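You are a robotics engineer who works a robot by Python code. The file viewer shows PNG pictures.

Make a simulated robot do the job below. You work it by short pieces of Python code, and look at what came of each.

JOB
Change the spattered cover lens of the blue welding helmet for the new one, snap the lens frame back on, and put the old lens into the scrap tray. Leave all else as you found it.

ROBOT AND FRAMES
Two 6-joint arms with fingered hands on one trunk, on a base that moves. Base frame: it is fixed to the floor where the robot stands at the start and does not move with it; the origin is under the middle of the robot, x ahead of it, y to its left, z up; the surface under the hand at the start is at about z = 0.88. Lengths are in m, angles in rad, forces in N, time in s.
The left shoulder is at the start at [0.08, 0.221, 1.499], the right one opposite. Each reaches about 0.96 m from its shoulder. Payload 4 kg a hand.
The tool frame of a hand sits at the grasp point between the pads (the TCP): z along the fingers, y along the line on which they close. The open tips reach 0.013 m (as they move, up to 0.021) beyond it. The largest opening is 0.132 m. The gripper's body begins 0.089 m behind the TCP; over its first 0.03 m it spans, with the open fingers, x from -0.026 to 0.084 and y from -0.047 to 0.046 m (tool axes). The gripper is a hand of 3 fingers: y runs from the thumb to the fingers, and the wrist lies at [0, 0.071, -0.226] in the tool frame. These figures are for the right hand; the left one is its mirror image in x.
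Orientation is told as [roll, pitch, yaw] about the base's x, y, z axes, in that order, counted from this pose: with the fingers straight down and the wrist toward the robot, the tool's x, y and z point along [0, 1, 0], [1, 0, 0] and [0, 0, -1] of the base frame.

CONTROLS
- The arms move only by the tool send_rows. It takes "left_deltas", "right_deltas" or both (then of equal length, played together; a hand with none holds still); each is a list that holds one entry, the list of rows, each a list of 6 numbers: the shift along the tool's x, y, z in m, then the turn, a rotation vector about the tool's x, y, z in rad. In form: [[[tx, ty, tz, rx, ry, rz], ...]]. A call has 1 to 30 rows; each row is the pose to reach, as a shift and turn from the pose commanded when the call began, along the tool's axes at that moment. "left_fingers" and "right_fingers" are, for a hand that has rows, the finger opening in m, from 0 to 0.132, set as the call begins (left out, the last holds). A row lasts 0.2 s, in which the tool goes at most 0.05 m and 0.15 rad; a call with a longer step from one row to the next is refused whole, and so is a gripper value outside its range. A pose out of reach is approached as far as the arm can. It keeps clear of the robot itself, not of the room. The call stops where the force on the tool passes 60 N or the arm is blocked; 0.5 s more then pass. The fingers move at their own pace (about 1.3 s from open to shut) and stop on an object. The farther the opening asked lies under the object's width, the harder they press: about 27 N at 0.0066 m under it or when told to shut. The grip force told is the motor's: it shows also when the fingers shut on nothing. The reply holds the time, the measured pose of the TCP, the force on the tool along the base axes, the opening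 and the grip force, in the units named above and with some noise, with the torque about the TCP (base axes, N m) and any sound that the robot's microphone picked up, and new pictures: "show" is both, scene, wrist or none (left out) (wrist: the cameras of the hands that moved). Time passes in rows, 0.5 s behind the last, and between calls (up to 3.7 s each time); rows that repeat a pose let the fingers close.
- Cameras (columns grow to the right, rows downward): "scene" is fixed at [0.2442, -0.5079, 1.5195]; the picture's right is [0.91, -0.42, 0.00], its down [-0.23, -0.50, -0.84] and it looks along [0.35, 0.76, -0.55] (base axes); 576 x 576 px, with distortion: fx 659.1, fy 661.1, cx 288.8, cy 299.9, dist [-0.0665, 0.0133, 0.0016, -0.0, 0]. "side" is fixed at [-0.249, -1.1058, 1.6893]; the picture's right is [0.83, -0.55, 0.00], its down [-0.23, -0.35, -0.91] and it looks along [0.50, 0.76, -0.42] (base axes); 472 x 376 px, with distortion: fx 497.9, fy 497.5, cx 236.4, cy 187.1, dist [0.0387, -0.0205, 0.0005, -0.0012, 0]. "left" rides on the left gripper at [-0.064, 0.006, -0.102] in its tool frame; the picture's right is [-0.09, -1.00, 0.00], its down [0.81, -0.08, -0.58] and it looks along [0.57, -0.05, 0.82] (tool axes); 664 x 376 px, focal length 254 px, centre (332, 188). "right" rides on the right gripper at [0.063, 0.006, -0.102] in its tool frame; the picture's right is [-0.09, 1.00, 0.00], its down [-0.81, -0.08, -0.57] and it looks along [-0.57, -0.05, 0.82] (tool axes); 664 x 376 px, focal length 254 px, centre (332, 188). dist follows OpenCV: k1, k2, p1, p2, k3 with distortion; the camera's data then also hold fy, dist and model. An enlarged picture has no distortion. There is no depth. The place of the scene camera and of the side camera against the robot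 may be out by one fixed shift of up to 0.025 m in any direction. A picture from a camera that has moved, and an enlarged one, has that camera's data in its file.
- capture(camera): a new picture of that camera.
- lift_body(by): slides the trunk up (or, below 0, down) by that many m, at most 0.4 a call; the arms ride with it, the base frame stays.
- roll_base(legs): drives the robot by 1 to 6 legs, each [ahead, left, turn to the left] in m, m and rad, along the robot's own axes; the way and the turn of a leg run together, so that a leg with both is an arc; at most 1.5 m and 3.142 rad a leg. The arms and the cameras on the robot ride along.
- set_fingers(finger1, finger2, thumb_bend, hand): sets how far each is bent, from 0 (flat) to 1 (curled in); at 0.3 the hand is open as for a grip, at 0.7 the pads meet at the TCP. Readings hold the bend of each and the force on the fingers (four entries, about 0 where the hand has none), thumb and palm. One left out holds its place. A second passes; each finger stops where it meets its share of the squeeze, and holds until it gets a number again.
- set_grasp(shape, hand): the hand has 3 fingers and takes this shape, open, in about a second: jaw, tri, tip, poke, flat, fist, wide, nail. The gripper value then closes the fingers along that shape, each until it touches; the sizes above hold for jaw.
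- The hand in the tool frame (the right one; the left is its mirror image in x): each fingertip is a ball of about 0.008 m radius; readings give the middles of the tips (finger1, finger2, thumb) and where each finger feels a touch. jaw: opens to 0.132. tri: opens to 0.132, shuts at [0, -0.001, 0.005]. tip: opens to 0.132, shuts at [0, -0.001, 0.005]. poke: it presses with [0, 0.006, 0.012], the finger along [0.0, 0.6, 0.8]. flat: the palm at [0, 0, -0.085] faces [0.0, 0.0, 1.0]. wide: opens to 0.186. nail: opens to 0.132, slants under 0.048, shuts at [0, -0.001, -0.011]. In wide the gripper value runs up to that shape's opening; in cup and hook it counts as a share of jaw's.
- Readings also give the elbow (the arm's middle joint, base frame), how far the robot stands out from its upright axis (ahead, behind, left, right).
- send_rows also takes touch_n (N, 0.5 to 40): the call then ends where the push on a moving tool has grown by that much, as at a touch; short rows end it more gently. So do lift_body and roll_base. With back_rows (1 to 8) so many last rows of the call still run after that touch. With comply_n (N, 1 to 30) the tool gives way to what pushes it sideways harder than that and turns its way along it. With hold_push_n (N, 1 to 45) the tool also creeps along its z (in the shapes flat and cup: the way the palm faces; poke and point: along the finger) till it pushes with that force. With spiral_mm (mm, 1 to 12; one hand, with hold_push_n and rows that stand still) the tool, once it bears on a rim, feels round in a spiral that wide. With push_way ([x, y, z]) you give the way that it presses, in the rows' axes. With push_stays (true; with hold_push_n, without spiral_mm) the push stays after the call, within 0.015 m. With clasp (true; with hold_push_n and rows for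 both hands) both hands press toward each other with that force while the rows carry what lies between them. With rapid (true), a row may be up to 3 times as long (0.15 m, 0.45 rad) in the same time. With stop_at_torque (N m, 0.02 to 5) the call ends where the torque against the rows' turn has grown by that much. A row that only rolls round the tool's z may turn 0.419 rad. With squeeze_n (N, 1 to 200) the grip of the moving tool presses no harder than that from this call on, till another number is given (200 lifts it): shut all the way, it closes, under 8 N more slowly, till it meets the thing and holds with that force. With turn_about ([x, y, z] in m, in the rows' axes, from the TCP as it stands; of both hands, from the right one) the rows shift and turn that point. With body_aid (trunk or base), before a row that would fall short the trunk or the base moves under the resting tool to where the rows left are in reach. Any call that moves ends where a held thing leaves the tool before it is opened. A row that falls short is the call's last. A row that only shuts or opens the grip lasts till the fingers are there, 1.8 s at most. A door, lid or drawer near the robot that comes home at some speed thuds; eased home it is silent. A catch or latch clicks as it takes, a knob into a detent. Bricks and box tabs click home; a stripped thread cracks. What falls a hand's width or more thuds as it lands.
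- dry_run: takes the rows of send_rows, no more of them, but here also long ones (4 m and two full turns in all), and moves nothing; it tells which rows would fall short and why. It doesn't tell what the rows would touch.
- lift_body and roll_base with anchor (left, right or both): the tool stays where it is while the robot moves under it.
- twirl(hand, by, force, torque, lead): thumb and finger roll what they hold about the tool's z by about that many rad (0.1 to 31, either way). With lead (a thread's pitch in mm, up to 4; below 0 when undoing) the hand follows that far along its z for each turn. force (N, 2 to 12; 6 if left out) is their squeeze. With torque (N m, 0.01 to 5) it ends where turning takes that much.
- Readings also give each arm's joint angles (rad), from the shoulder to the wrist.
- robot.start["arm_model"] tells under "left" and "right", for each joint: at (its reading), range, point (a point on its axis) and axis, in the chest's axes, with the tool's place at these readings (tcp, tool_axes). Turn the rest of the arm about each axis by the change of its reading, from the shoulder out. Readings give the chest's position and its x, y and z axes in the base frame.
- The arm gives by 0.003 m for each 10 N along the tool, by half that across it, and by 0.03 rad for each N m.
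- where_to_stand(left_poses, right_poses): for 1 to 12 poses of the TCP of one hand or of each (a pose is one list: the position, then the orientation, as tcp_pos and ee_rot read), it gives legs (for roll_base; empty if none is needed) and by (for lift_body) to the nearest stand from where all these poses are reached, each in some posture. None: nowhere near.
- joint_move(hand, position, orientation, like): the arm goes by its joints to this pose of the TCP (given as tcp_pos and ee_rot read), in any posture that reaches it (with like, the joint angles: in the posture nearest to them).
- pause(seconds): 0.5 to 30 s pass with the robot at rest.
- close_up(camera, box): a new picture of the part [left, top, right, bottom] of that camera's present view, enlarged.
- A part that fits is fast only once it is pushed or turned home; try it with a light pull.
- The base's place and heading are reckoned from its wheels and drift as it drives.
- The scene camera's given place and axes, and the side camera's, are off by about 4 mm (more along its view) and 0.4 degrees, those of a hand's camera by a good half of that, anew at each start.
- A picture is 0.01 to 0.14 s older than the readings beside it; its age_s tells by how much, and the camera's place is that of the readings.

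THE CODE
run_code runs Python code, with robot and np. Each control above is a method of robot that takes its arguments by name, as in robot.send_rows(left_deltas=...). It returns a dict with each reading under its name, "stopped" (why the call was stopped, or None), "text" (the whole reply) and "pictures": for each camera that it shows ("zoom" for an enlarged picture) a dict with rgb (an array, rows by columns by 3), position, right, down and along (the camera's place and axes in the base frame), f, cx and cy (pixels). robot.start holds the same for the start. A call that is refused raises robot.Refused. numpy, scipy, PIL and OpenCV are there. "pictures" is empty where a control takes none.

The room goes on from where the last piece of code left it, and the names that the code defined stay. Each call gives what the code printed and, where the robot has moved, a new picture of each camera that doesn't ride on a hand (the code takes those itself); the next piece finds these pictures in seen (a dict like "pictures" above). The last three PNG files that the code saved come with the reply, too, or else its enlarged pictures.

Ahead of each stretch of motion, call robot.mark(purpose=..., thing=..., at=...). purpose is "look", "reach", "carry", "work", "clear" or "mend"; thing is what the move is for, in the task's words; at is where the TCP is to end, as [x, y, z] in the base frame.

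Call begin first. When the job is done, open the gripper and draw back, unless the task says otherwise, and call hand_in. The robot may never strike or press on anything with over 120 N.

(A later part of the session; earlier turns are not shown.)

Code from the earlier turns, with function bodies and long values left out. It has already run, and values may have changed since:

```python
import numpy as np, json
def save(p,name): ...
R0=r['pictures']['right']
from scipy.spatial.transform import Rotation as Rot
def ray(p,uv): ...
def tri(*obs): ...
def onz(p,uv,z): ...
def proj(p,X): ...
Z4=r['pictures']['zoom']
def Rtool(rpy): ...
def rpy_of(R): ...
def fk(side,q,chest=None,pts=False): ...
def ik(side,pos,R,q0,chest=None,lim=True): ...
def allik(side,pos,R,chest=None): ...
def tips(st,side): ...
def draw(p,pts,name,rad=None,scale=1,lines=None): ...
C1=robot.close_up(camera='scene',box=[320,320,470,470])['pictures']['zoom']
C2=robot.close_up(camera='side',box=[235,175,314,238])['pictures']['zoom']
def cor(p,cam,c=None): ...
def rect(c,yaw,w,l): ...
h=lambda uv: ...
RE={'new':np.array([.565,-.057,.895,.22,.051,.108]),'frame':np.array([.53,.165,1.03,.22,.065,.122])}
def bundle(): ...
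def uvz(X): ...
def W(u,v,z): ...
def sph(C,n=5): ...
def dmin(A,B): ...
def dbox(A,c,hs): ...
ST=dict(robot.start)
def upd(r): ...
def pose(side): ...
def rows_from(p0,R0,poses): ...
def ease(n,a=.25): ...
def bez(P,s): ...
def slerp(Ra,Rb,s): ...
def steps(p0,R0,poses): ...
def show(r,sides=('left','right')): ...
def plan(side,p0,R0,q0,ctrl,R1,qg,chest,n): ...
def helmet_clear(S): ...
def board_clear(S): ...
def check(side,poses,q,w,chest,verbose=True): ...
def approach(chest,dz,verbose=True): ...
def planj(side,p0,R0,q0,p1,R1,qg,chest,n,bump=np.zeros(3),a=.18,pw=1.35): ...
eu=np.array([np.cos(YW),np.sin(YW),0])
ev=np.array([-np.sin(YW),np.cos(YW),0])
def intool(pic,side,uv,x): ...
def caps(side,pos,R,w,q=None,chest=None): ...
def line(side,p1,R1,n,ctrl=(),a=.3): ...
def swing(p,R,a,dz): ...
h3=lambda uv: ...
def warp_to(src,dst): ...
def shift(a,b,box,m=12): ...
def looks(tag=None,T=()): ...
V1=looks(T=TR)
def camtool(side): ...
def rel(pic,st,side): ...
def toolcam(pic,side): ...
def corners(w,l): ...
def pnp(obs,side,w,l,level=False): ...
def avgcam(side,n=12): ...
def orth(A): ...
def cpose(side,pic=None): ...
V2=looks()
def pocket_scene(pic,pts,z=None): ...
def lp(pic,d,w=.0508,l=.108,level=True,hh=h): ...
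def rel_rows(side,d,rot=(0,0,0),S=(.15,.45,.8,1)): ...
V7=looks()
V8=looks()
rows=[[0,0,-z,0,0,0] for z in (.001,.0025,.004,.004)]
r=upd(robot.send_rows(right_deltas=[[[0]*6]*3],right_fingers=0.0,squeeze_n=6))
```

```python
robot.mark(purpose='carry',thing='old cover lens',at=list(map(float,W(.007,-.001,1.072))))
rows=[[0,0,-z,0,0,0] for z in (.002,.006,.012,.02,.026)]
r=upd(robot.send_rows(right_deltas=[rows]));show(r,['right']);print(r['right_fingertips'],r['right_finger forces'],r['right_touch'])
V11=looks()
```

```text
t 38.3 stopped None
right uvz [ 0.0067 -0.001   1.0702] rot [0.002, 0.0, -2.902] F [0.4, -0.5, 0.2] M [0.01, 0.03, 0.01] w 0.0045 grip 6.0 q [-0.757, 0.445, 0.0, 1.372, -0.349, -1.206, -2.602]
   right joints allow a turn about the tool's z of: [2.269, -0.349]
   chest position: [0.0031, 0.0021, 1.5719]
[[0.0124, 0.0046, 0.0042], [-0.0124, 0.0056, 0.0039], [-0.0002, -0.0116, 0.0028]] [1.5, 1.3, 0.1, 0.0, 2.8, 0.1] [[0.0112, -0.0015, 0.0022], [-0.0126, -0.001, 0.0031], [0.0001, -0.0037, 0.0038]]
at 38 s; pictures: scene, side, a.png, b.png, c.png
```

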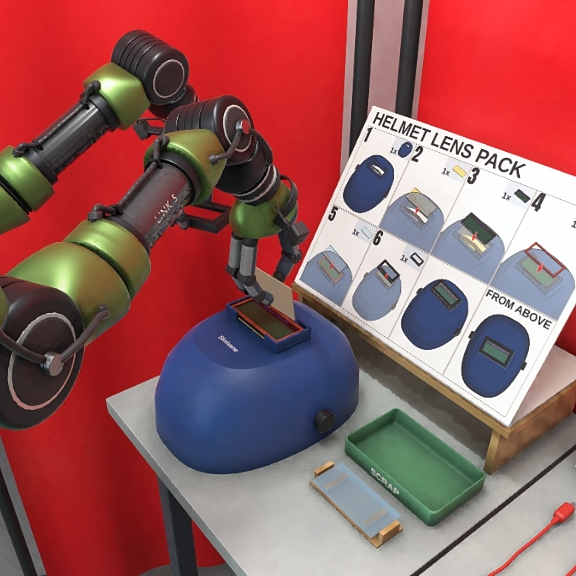

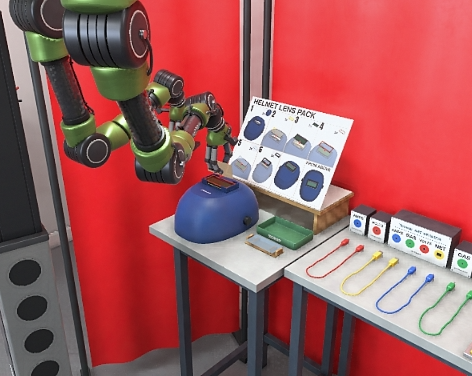

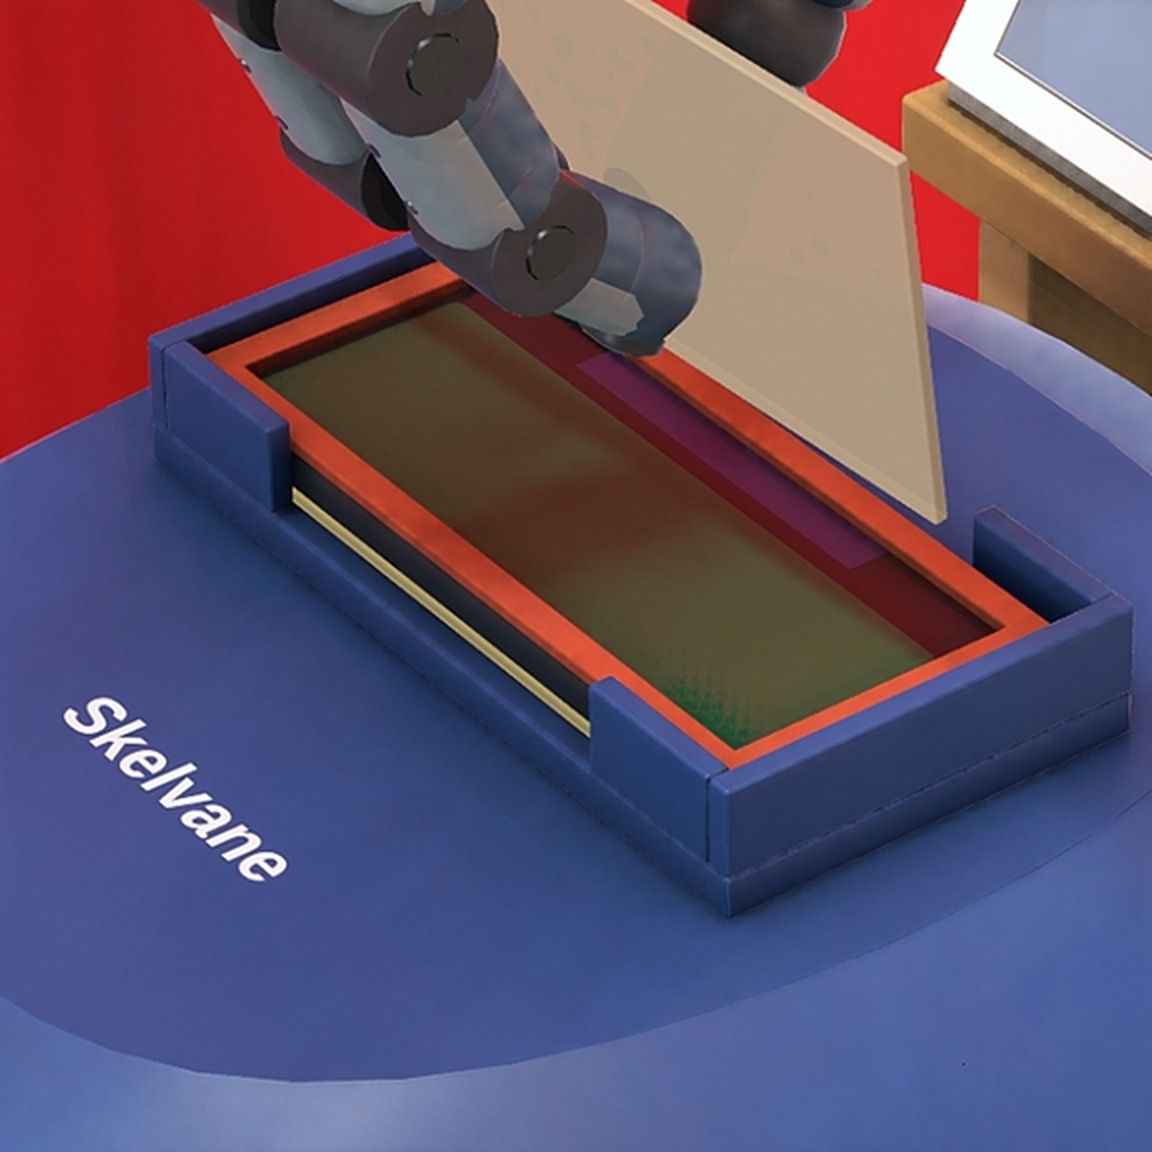

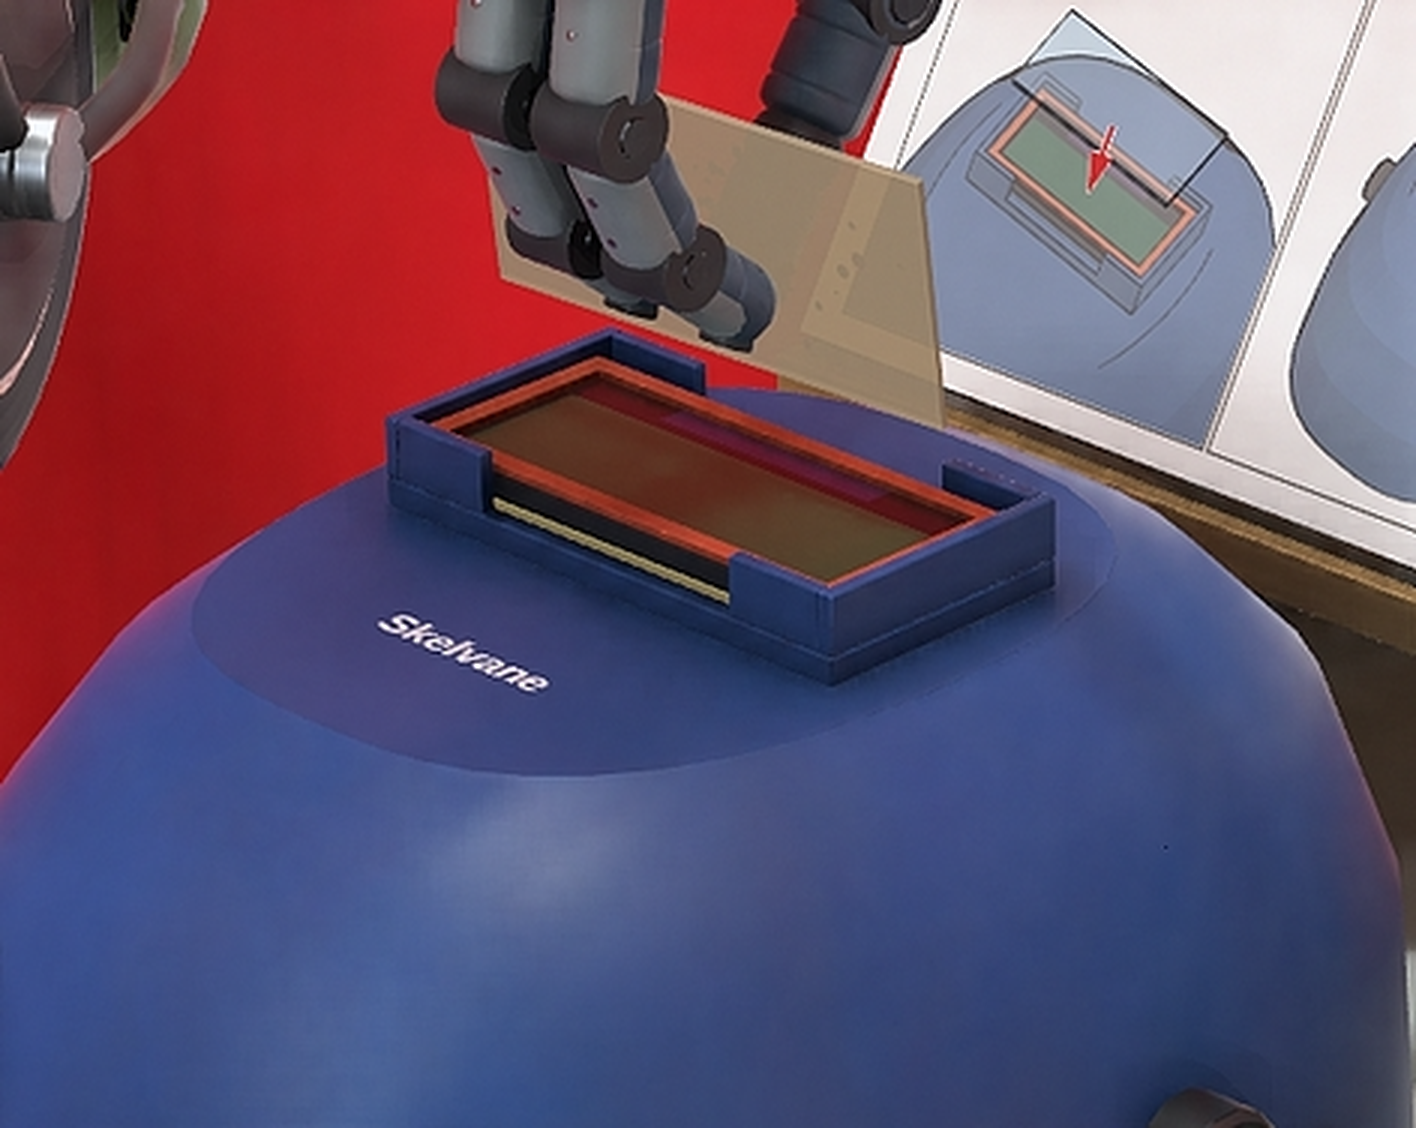

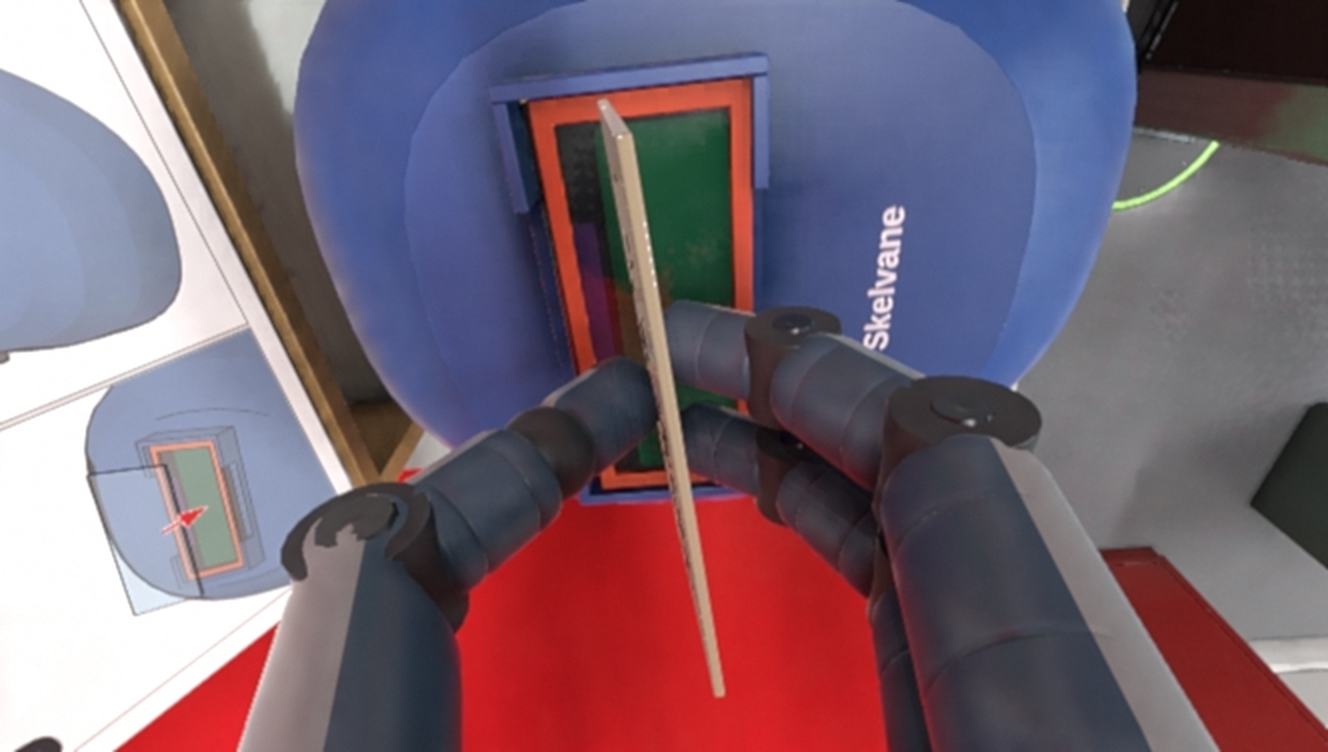

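```python
p,R=pose('right')
for nm,a,b in [('low',(940,522),(945,428)),('top',(902,160),(920,180))]:
    X,e=tri((cor(V11[0],'scene'),h(a)),(cor(V11[1],'side'),h3(b)));print(nm,R.T@(X-p),e[0])
print('low',intool(cor(V11[2],'right'),'right',h((603,101)),.054),'top',intool(cor(V11[2],'right'),'right',h((622,138)),.054))
S0=cor(robot.start['pictures']['scene'],'scene')
TC=np.array([uvz(tri((S0,a),(cor(Z4,'side'),b),(cor(R0,'right'),c))[0]) for a,b,c in [((395,408),(212,66),(411,5)),((346,437),(100,125),(264,61)),((431,513),(327,229),(337,226)),((485,475),(438,161),(437,206))]])
print(TC,TC.mean(0));TCU,TCV=TC.mean(0)[:2]
print('floor',uvz(tri((cor(C1,'scene'),h((578,772))),(cor(C2,'side'),h((486,562))))[0]))
RT=Rot.from_rotvec(-ev*.17).as_matrix()@Rtool([0,0,.20+np.pi]);print(RT[:,2]@eu)
PT=W(TCU+.012,TCV,.883+.021+.003)
qr=np.array(ST['right_joint angles']);CH=np.array(ST['chest position'])
path=[(bez([p,W(.015,-.12,1.085),W(TCU-.005,TCV-.005,1.05),W(TCU+.005,TCV,.98),PT],s),slerp(R,RT,s)) for s in ease(16,.3)]
print(steps(p,R,path))
S=check('right',path,qr,.003,CH)
for pp,RR in path[1::2]:
    L=np.array([np.r_[pp+RR@np.array([x,-.004,.022]),0] for x in (-.054,0,.054)]);print(uvz(pp),helmet_clear(L-np.r_[.012*eu,0]).min().round(3))
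print(robot.dry_run(right_deltas=[rows_from(p,R,path)])['text'])
```

```text
low [ 0.0545 -0.0065  0.019 ] 1.8423082184449063e-06
top [ 0.0544 -0.0007 -0.0309] 3.928095570756231e-05
low [ 0.054  -0.0075  0.0129] top [ 0.054  -0.0018 -0.0305]
[[ 0.124  -0.1474  0.9066]
 [ 0.03   -0.1472  0.9071]
 [ 0.0289 -0.3016  0.9058]
 [ 0.1238 -0.3042  0.9078]] [ 0.0767 -0.2251  0.9068]
floor [ 0.1235 -0.1505  0.8847]
0.16918234906699597
(np.float64(0.036064262834966776), 0.01557485626930616)
right 2 e0.0000 [-0.69  0.41  0.    1.43 -0.31 -1.2  -2.67] helm 0.050 frame 0.029 board 0.143 ymax 0.205
right 5 e0.0000 [-0.5   0.35  0.    1.48 -0.21 -1.1  -2.84] helm 0.050 frame 0.059 board 0.117 ymax 0.116
right 8 e0.0000 [-0.37  0.35  0.    1.33 -0.14 -0.89 -2.95] helm 0.088 frame 0.107 board 0.072 ymax 0.057
right 11 e0.0000 [-0.33  0.4   0.    1.05 -0.15 -0.62 -2.94] helm 0.075 frame 0.094 board 0.029 ymax 0.039
right 14 e0.0000 [-0.32  0.45  0.    0.85 -0.22 -0.44 -2.86] helm 0.062 frame 0.091 board 0.019 ymax 0.039
[ 0.0083 -0.0186  1.072 ] 0.041
[ 0.0169 -0.0693  1.0726] 0.042
[ 0.0362 -0.1368  1.0605] 0.03
[ 0.057  -0.1867  1.0336] 0.048
[ 0.0735 -0.2147  0.995 ] 0.065
[ 0.0836 -0.2243  0.9496] 0.073
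[ 0.0876 -0.2251  0.9178] 0.075
[ 0.0887 -0.2251  0.907 ] 0.075
every row is in reach
right fingertips at the last pose, as now bent (base frame): [[0.672, -0.045, 0.902], [0.665, -0.022, 0.902], [0.684, -0.03, 0.906]]
at 38 s; pictures: scene, side
```

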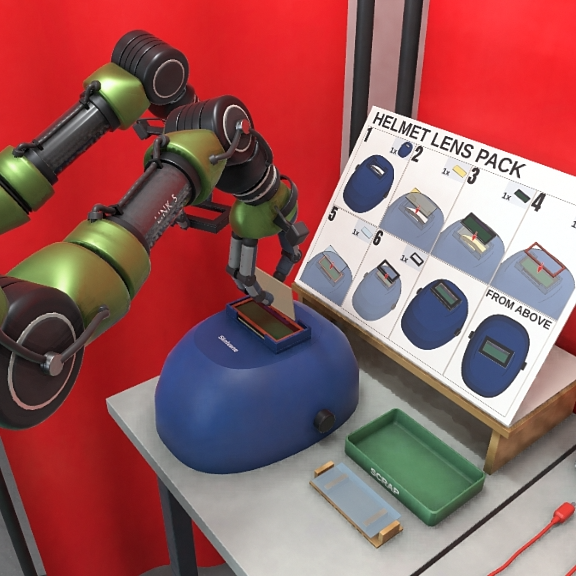

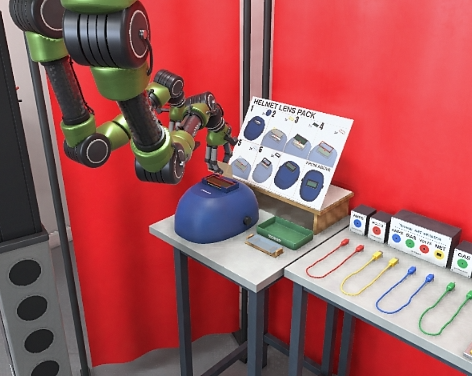

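```python
PT=W(TCU+.011,TCV,.9035)
path=[(bez([p,W(.015,-.12,1.085),W(TCU-.005,TCV-.005,1.05),W(TCU+.005,TCV,.98),PT],s),slerp(R,RT,s)) for s in ease(16,.33)]
robot.mark(purpose='carry',thing='old cover lens to the scrap tray',at=list(map(float,PT)))
r=upd(robot.send_rows(right_deltas=[rows_from(p,R,path)]));show(r,['right']);print(r['right_fingertips'],r['right_finger forces'],r['right_touch'])
def looks2():
    a=robot.close_up(camera='scene',box=[300,380,490,570])['pictures']['zoom']
    b=robot.close_up(camera='side',box=[235,195,324,266])['pictures']['zoom']
    c=robot.capture(camera='right')['pictures']['right']
    draw(a,[],'a.png',scale=2);draw(b,[],'b.png',scale=2);draw(c,[],'c.png',scale=2);return a,b,c
U1=looks2()
```

```text
t 42.0 stopped None
right uvz [ 0.0884 -0.2255  0.903 ] rot [-0.004, 0.172, -2.939] F [-0.3, -0.7, 0.9] M [0.03, -0.02, 0.01] w 0.0042 grip 6.8 q [-0.326, 0.438, 0.0, 0.843, -0.222, -0.422, -2.854]
   right joints allow a turn about the tool's z of: [1.047, 0.0]
   chest position: [0.0045, 0.0013, 1.5723]
[[0.0124, 0.0046, 0.0042], [-0.0127, 0.0051, 0.0027], [-0.0002, -0.0116, 0.0028]] [1.6, 1.5, 0.1, 0.1, 3.0, 0.0] [[0.0108, -0.0021, 0.0031], [-0.0123, -0.0007, 0.0035], [-0.0007, -0.004, 0.0041]]
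at 42 s; pictures: scene, side, a.png, b.png, c.png
```

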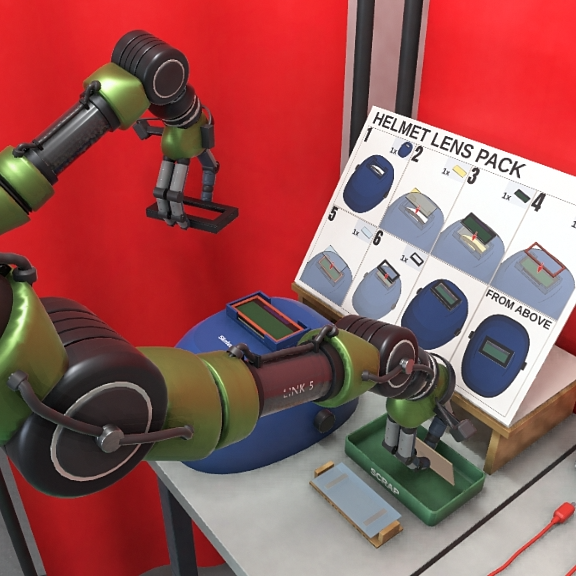

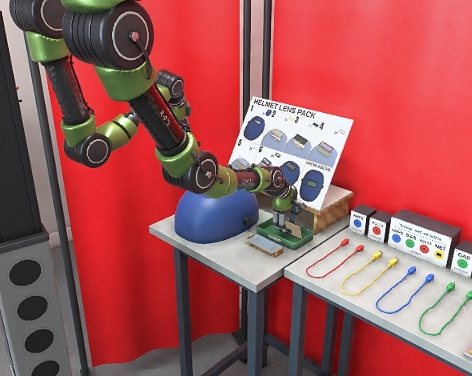

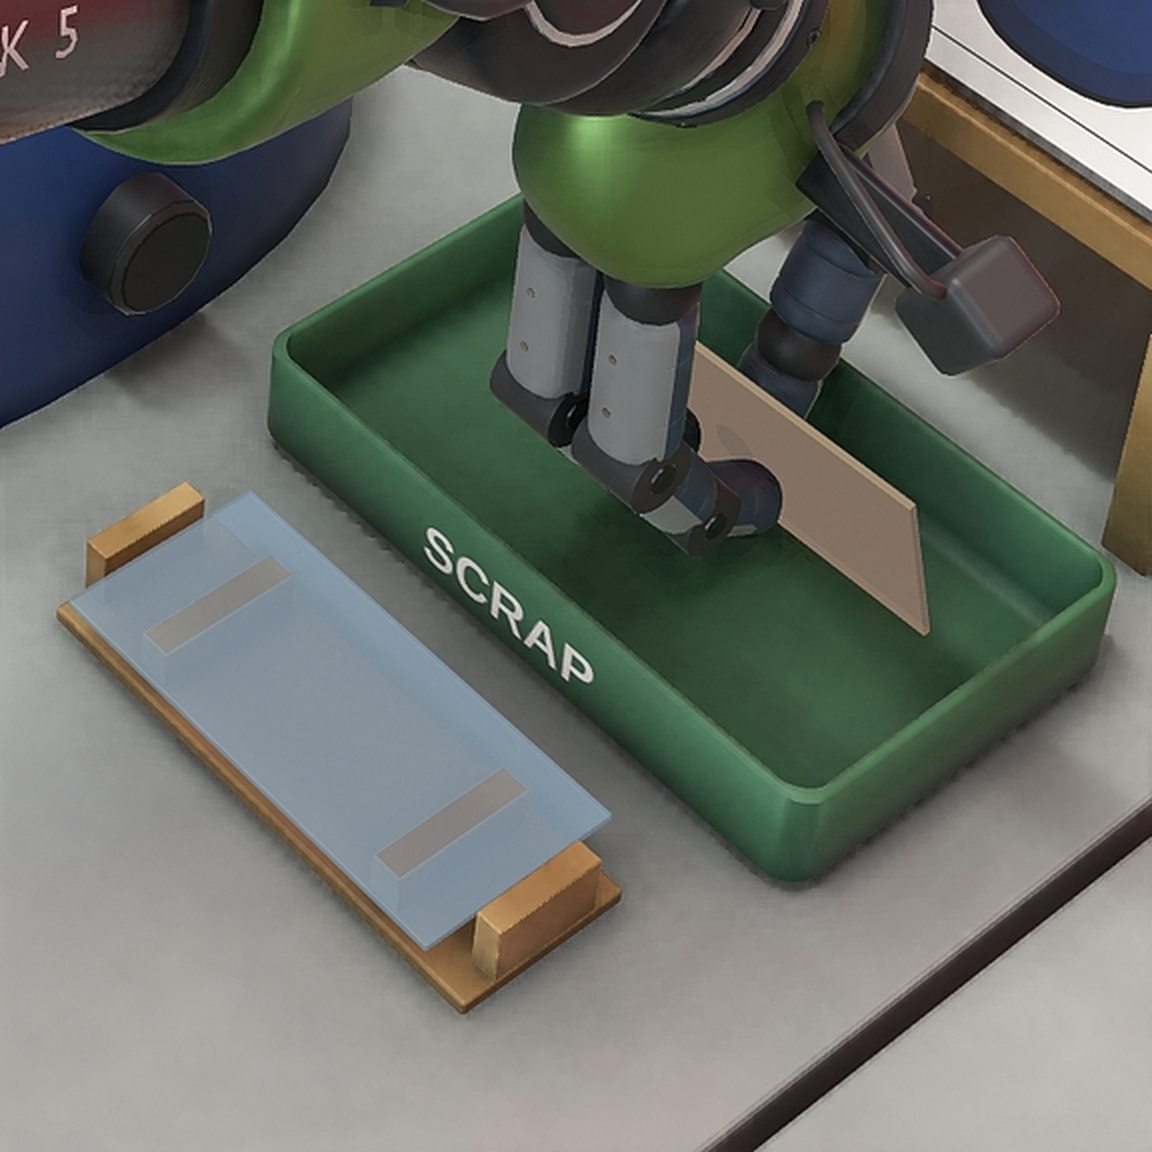

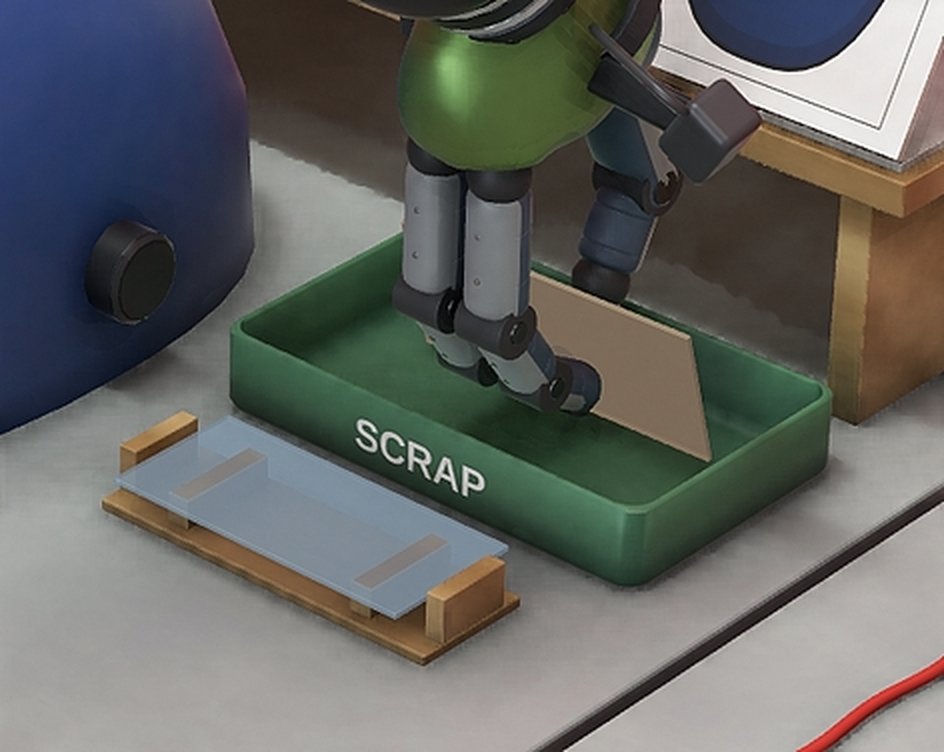

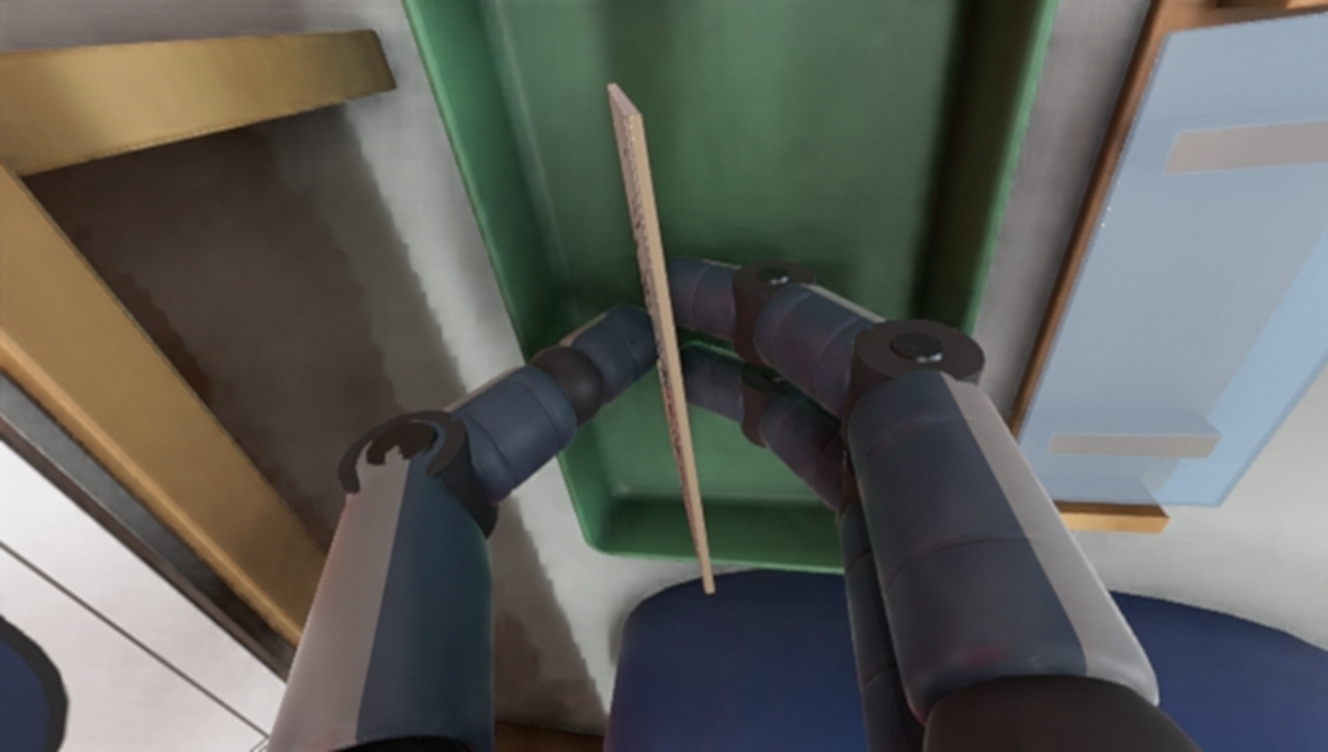

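```python
p,R=pose('right');p=PT.copy();R=RT.copy()
RNW=Rtool([0,0,.226+np.pi])
NU,NV=uvz(RE['new'][:3])[:2]
pts=[W(TCU+.007,TCV,.904),W(TCU+.000,TCV,.908),W(TCU-.006,TCV,.916),W(TCU-.013,TCV,.929),W(TCU-.024,TCV,.943),W(TCU-.034,TCV,.95)]
path=[(q_,slerp(R,RNW,s)) for q_,s in zip(pts,(0,.05,.15,.3,.45,.55))]
robot.mark(purpose='clear',thing='old cover lens in the scrap tray',at=list(map(float,pts[-1])))
r=upd(robot.send_rows(right_deltas=[rows_from(p,R,path)],right_fingers=.022));show(r,['right']);print(r['right_finger forces'],r['right_touch'])
U2=looks2()
```

```text
t 43.8 stopped None
right uvz [ 0.0422 -0.226   0.9486] rot [-0.006, 0.074, -2.929] F [0.8, -0.7, -0.8] M [0.01, -0.01, 0.0] w 0.0216 grip 0.0 q [-0.328, 0.295, 0.0, 1.227, -0.113, -0.75, -2.972]
   right joints allow a turn about the tool's z of: [2.094, 0.0]
   chest position: [0.0045, 0.0013, 1.5722]
Traceback (most recent call last):
  File "code49", line 8, in <module>
    r=upd(robot.send_rows(right_deltas=[rows_from(p,R,path)],right_fingers=.022));show(r,['right']);print(r['right_finger forces'],r['right_touch'])
                                                                                                                                   ~^^^^^^^^^^^^^^^
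KeyError: 'right_touch'
at 44 s; pictures: scene, side
```

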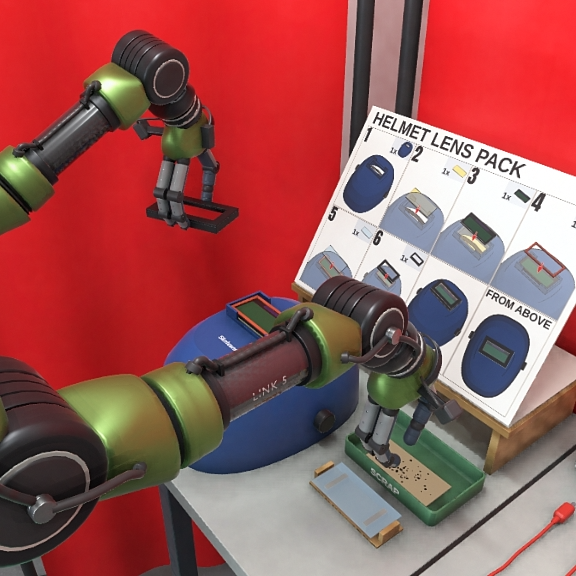

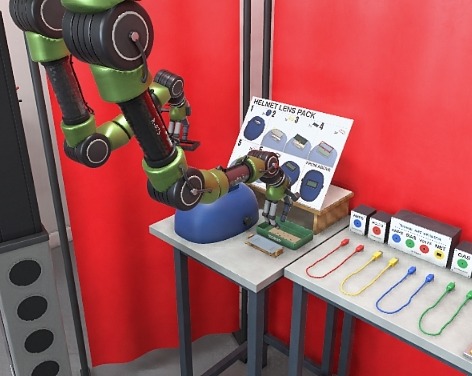

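```python
for nm,pic,uv in [('w.063',V1[2],(425,462)),('w.047',V2[2],(455,460))]:
    o,d=ray(toolcam(pic,'right'),h(uv));print(nm,'thumb k2',o+d*(0-o[0])/d[0])
RNW=Rot.from_rotvec(ev*.022).as_matrix()@Rtool([0,0,.226+np.pi])
PNh=W(NU-.001,NV,.925)
p,R=pose('right');qr=np.array(ST['right_joint angles'])
path=[(bez([p,W(NU+.01,NV,.955),PNh],s),slerp(R,RNW,s)) for s in ease(7,.35)]
for z in (.925,.897): print(ik('right',W(NU,NV,z),RNW,qr,CH,lim=False)[0])
print(robot.dry_run(right_deltas=[rows_from(p,R,path+[(W(NU,NV,.897),RNW)])])['text'])
U2=looks2()
```

```text
w.063 thumb k2 [ 0.     -0.0464 -0.0129]
w.047 thumb k2 [ 0.     -0.0406 -0.013 ]
[-0.3391  0.1906  0.      1.3187 -0.0951 -0.8383 -2.9895]
[-0.3391  0.209   0.      1.2108 -0.1039 -0.7492 -2.977 ]
every row is in reach
right fingertips at the last pose, as now bent (base frame): [[0.55, -0.071, 0.894], [0.545, -0.048, 0.893], [0.585, -0.051, 0.894]]
at 44 s; pictures: scene, side, a.png, b.png, c.png
```

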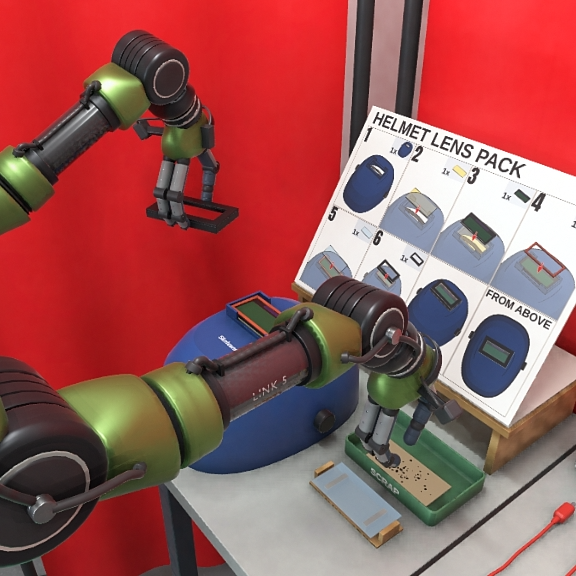

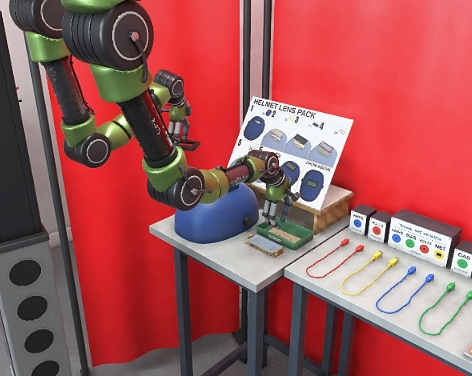

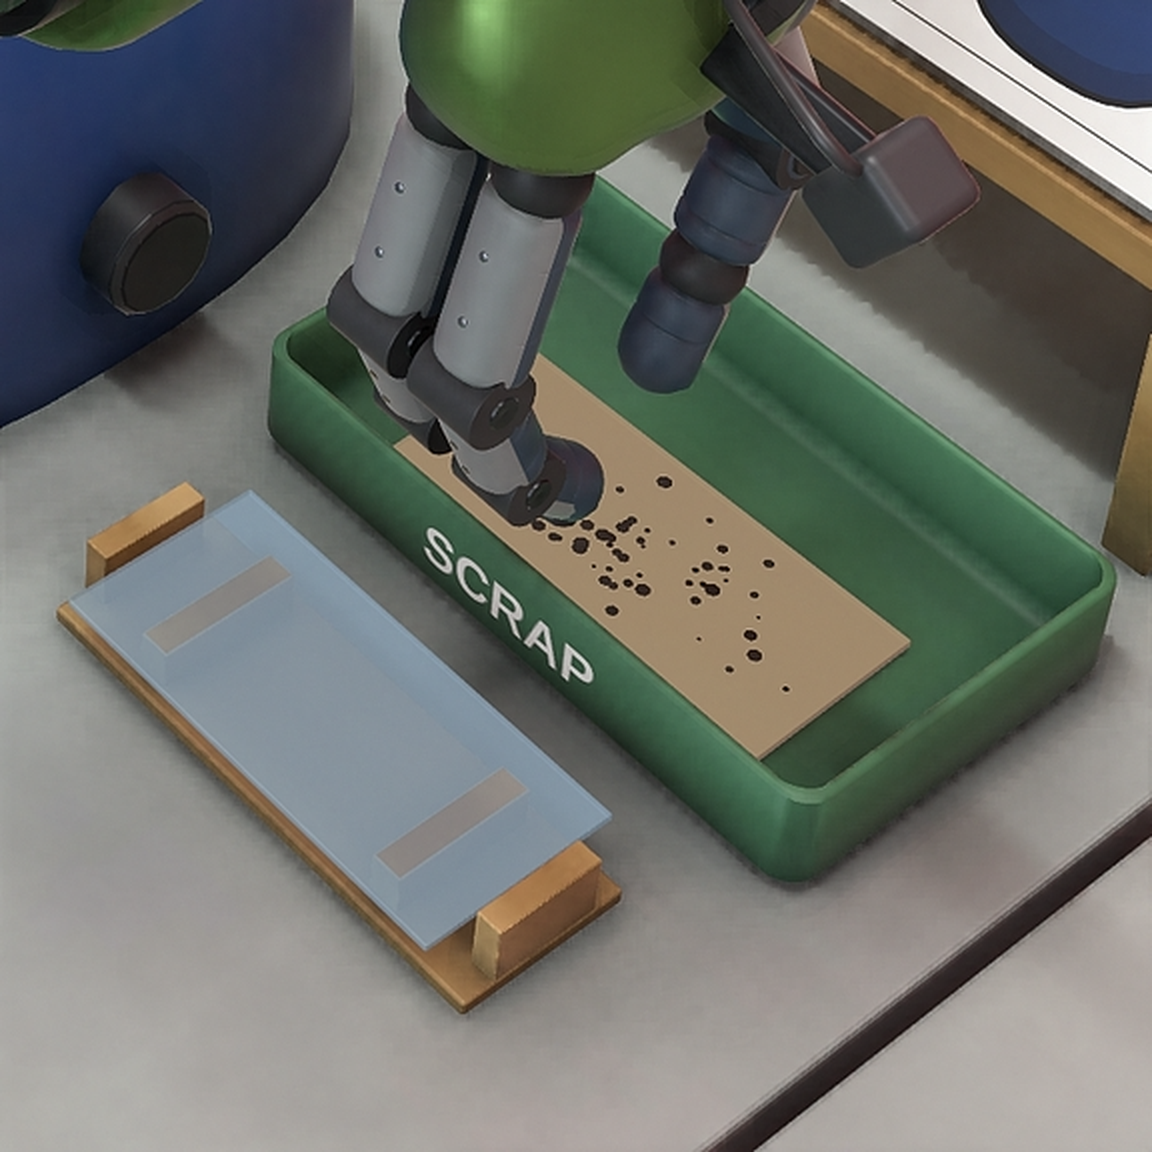

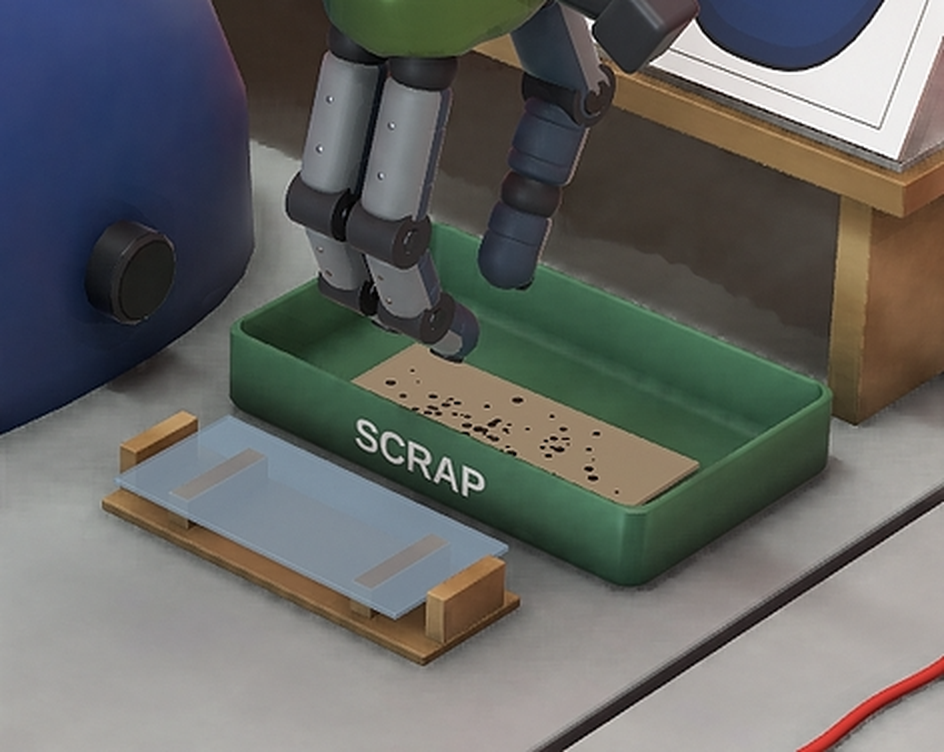

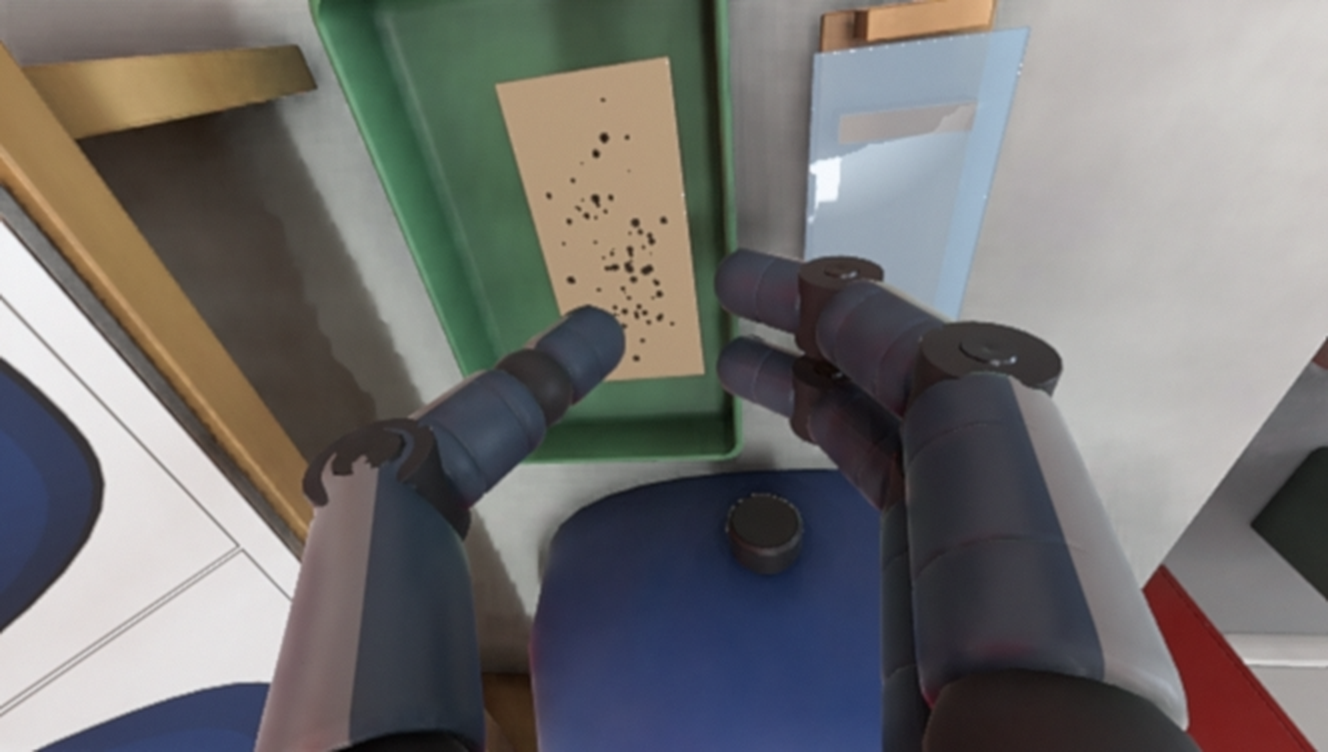

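```python
PNh=W(NU-.005,NV,.921)
path=[(bez([p,W(NU+.005,NV,.955),PNh],s),slerp(R,RNW,s)) for s in ease(7,.35)]
robot.mark(purpose='reach',thing='new cover lens',at=list(map(float,PNh)))
r=upd(robot.send_rows(right_deltas=[rows_from(p,R,path)],right_fingers=.064));show(r,['right']);print(r['right_fingertips'])
NH=dict(r)
N1=robot.close_up(camera='right',box=[140,20,470,207])['pictures']['zoom'];draw(N1,[],'a.png',scale=2)
N2=robot.close_up(camera='right',box=[170,120,450,279])['pictures']['zoom'];draw(N2,[],'b.png',scale=2)
N3=robot.close_up(camera='side',box=[235,200,314,263])['pictures']['zoom'];draw(N3,[],'c.png',scale=3)
```

```text
t 45.6 stopped None
right uvz [-0.0244 -0.224   0.9232] rot [0.004, -0.018, -2.912] F [-0.4, 0.3, 0.0] M [-0.04, 0.0, 0.02] w 0.0634 grip 0.1 q [-0.347, 0.169, 0.0, 1.34, -0.103, -0.834, -2.985]
   right joints allow a turn about the tool's z of: [6.109, 0.0]
   chest position: [0.0041, 0.0012, 1.5723]
[[0.012, 0.0399, 0.0057], [-0.0118, 0.0398, 0.0044], [0.0003, -0.0413, 0.0048]]
at 46 s; pictures: scene, side, a.png, b.png, c.png
```

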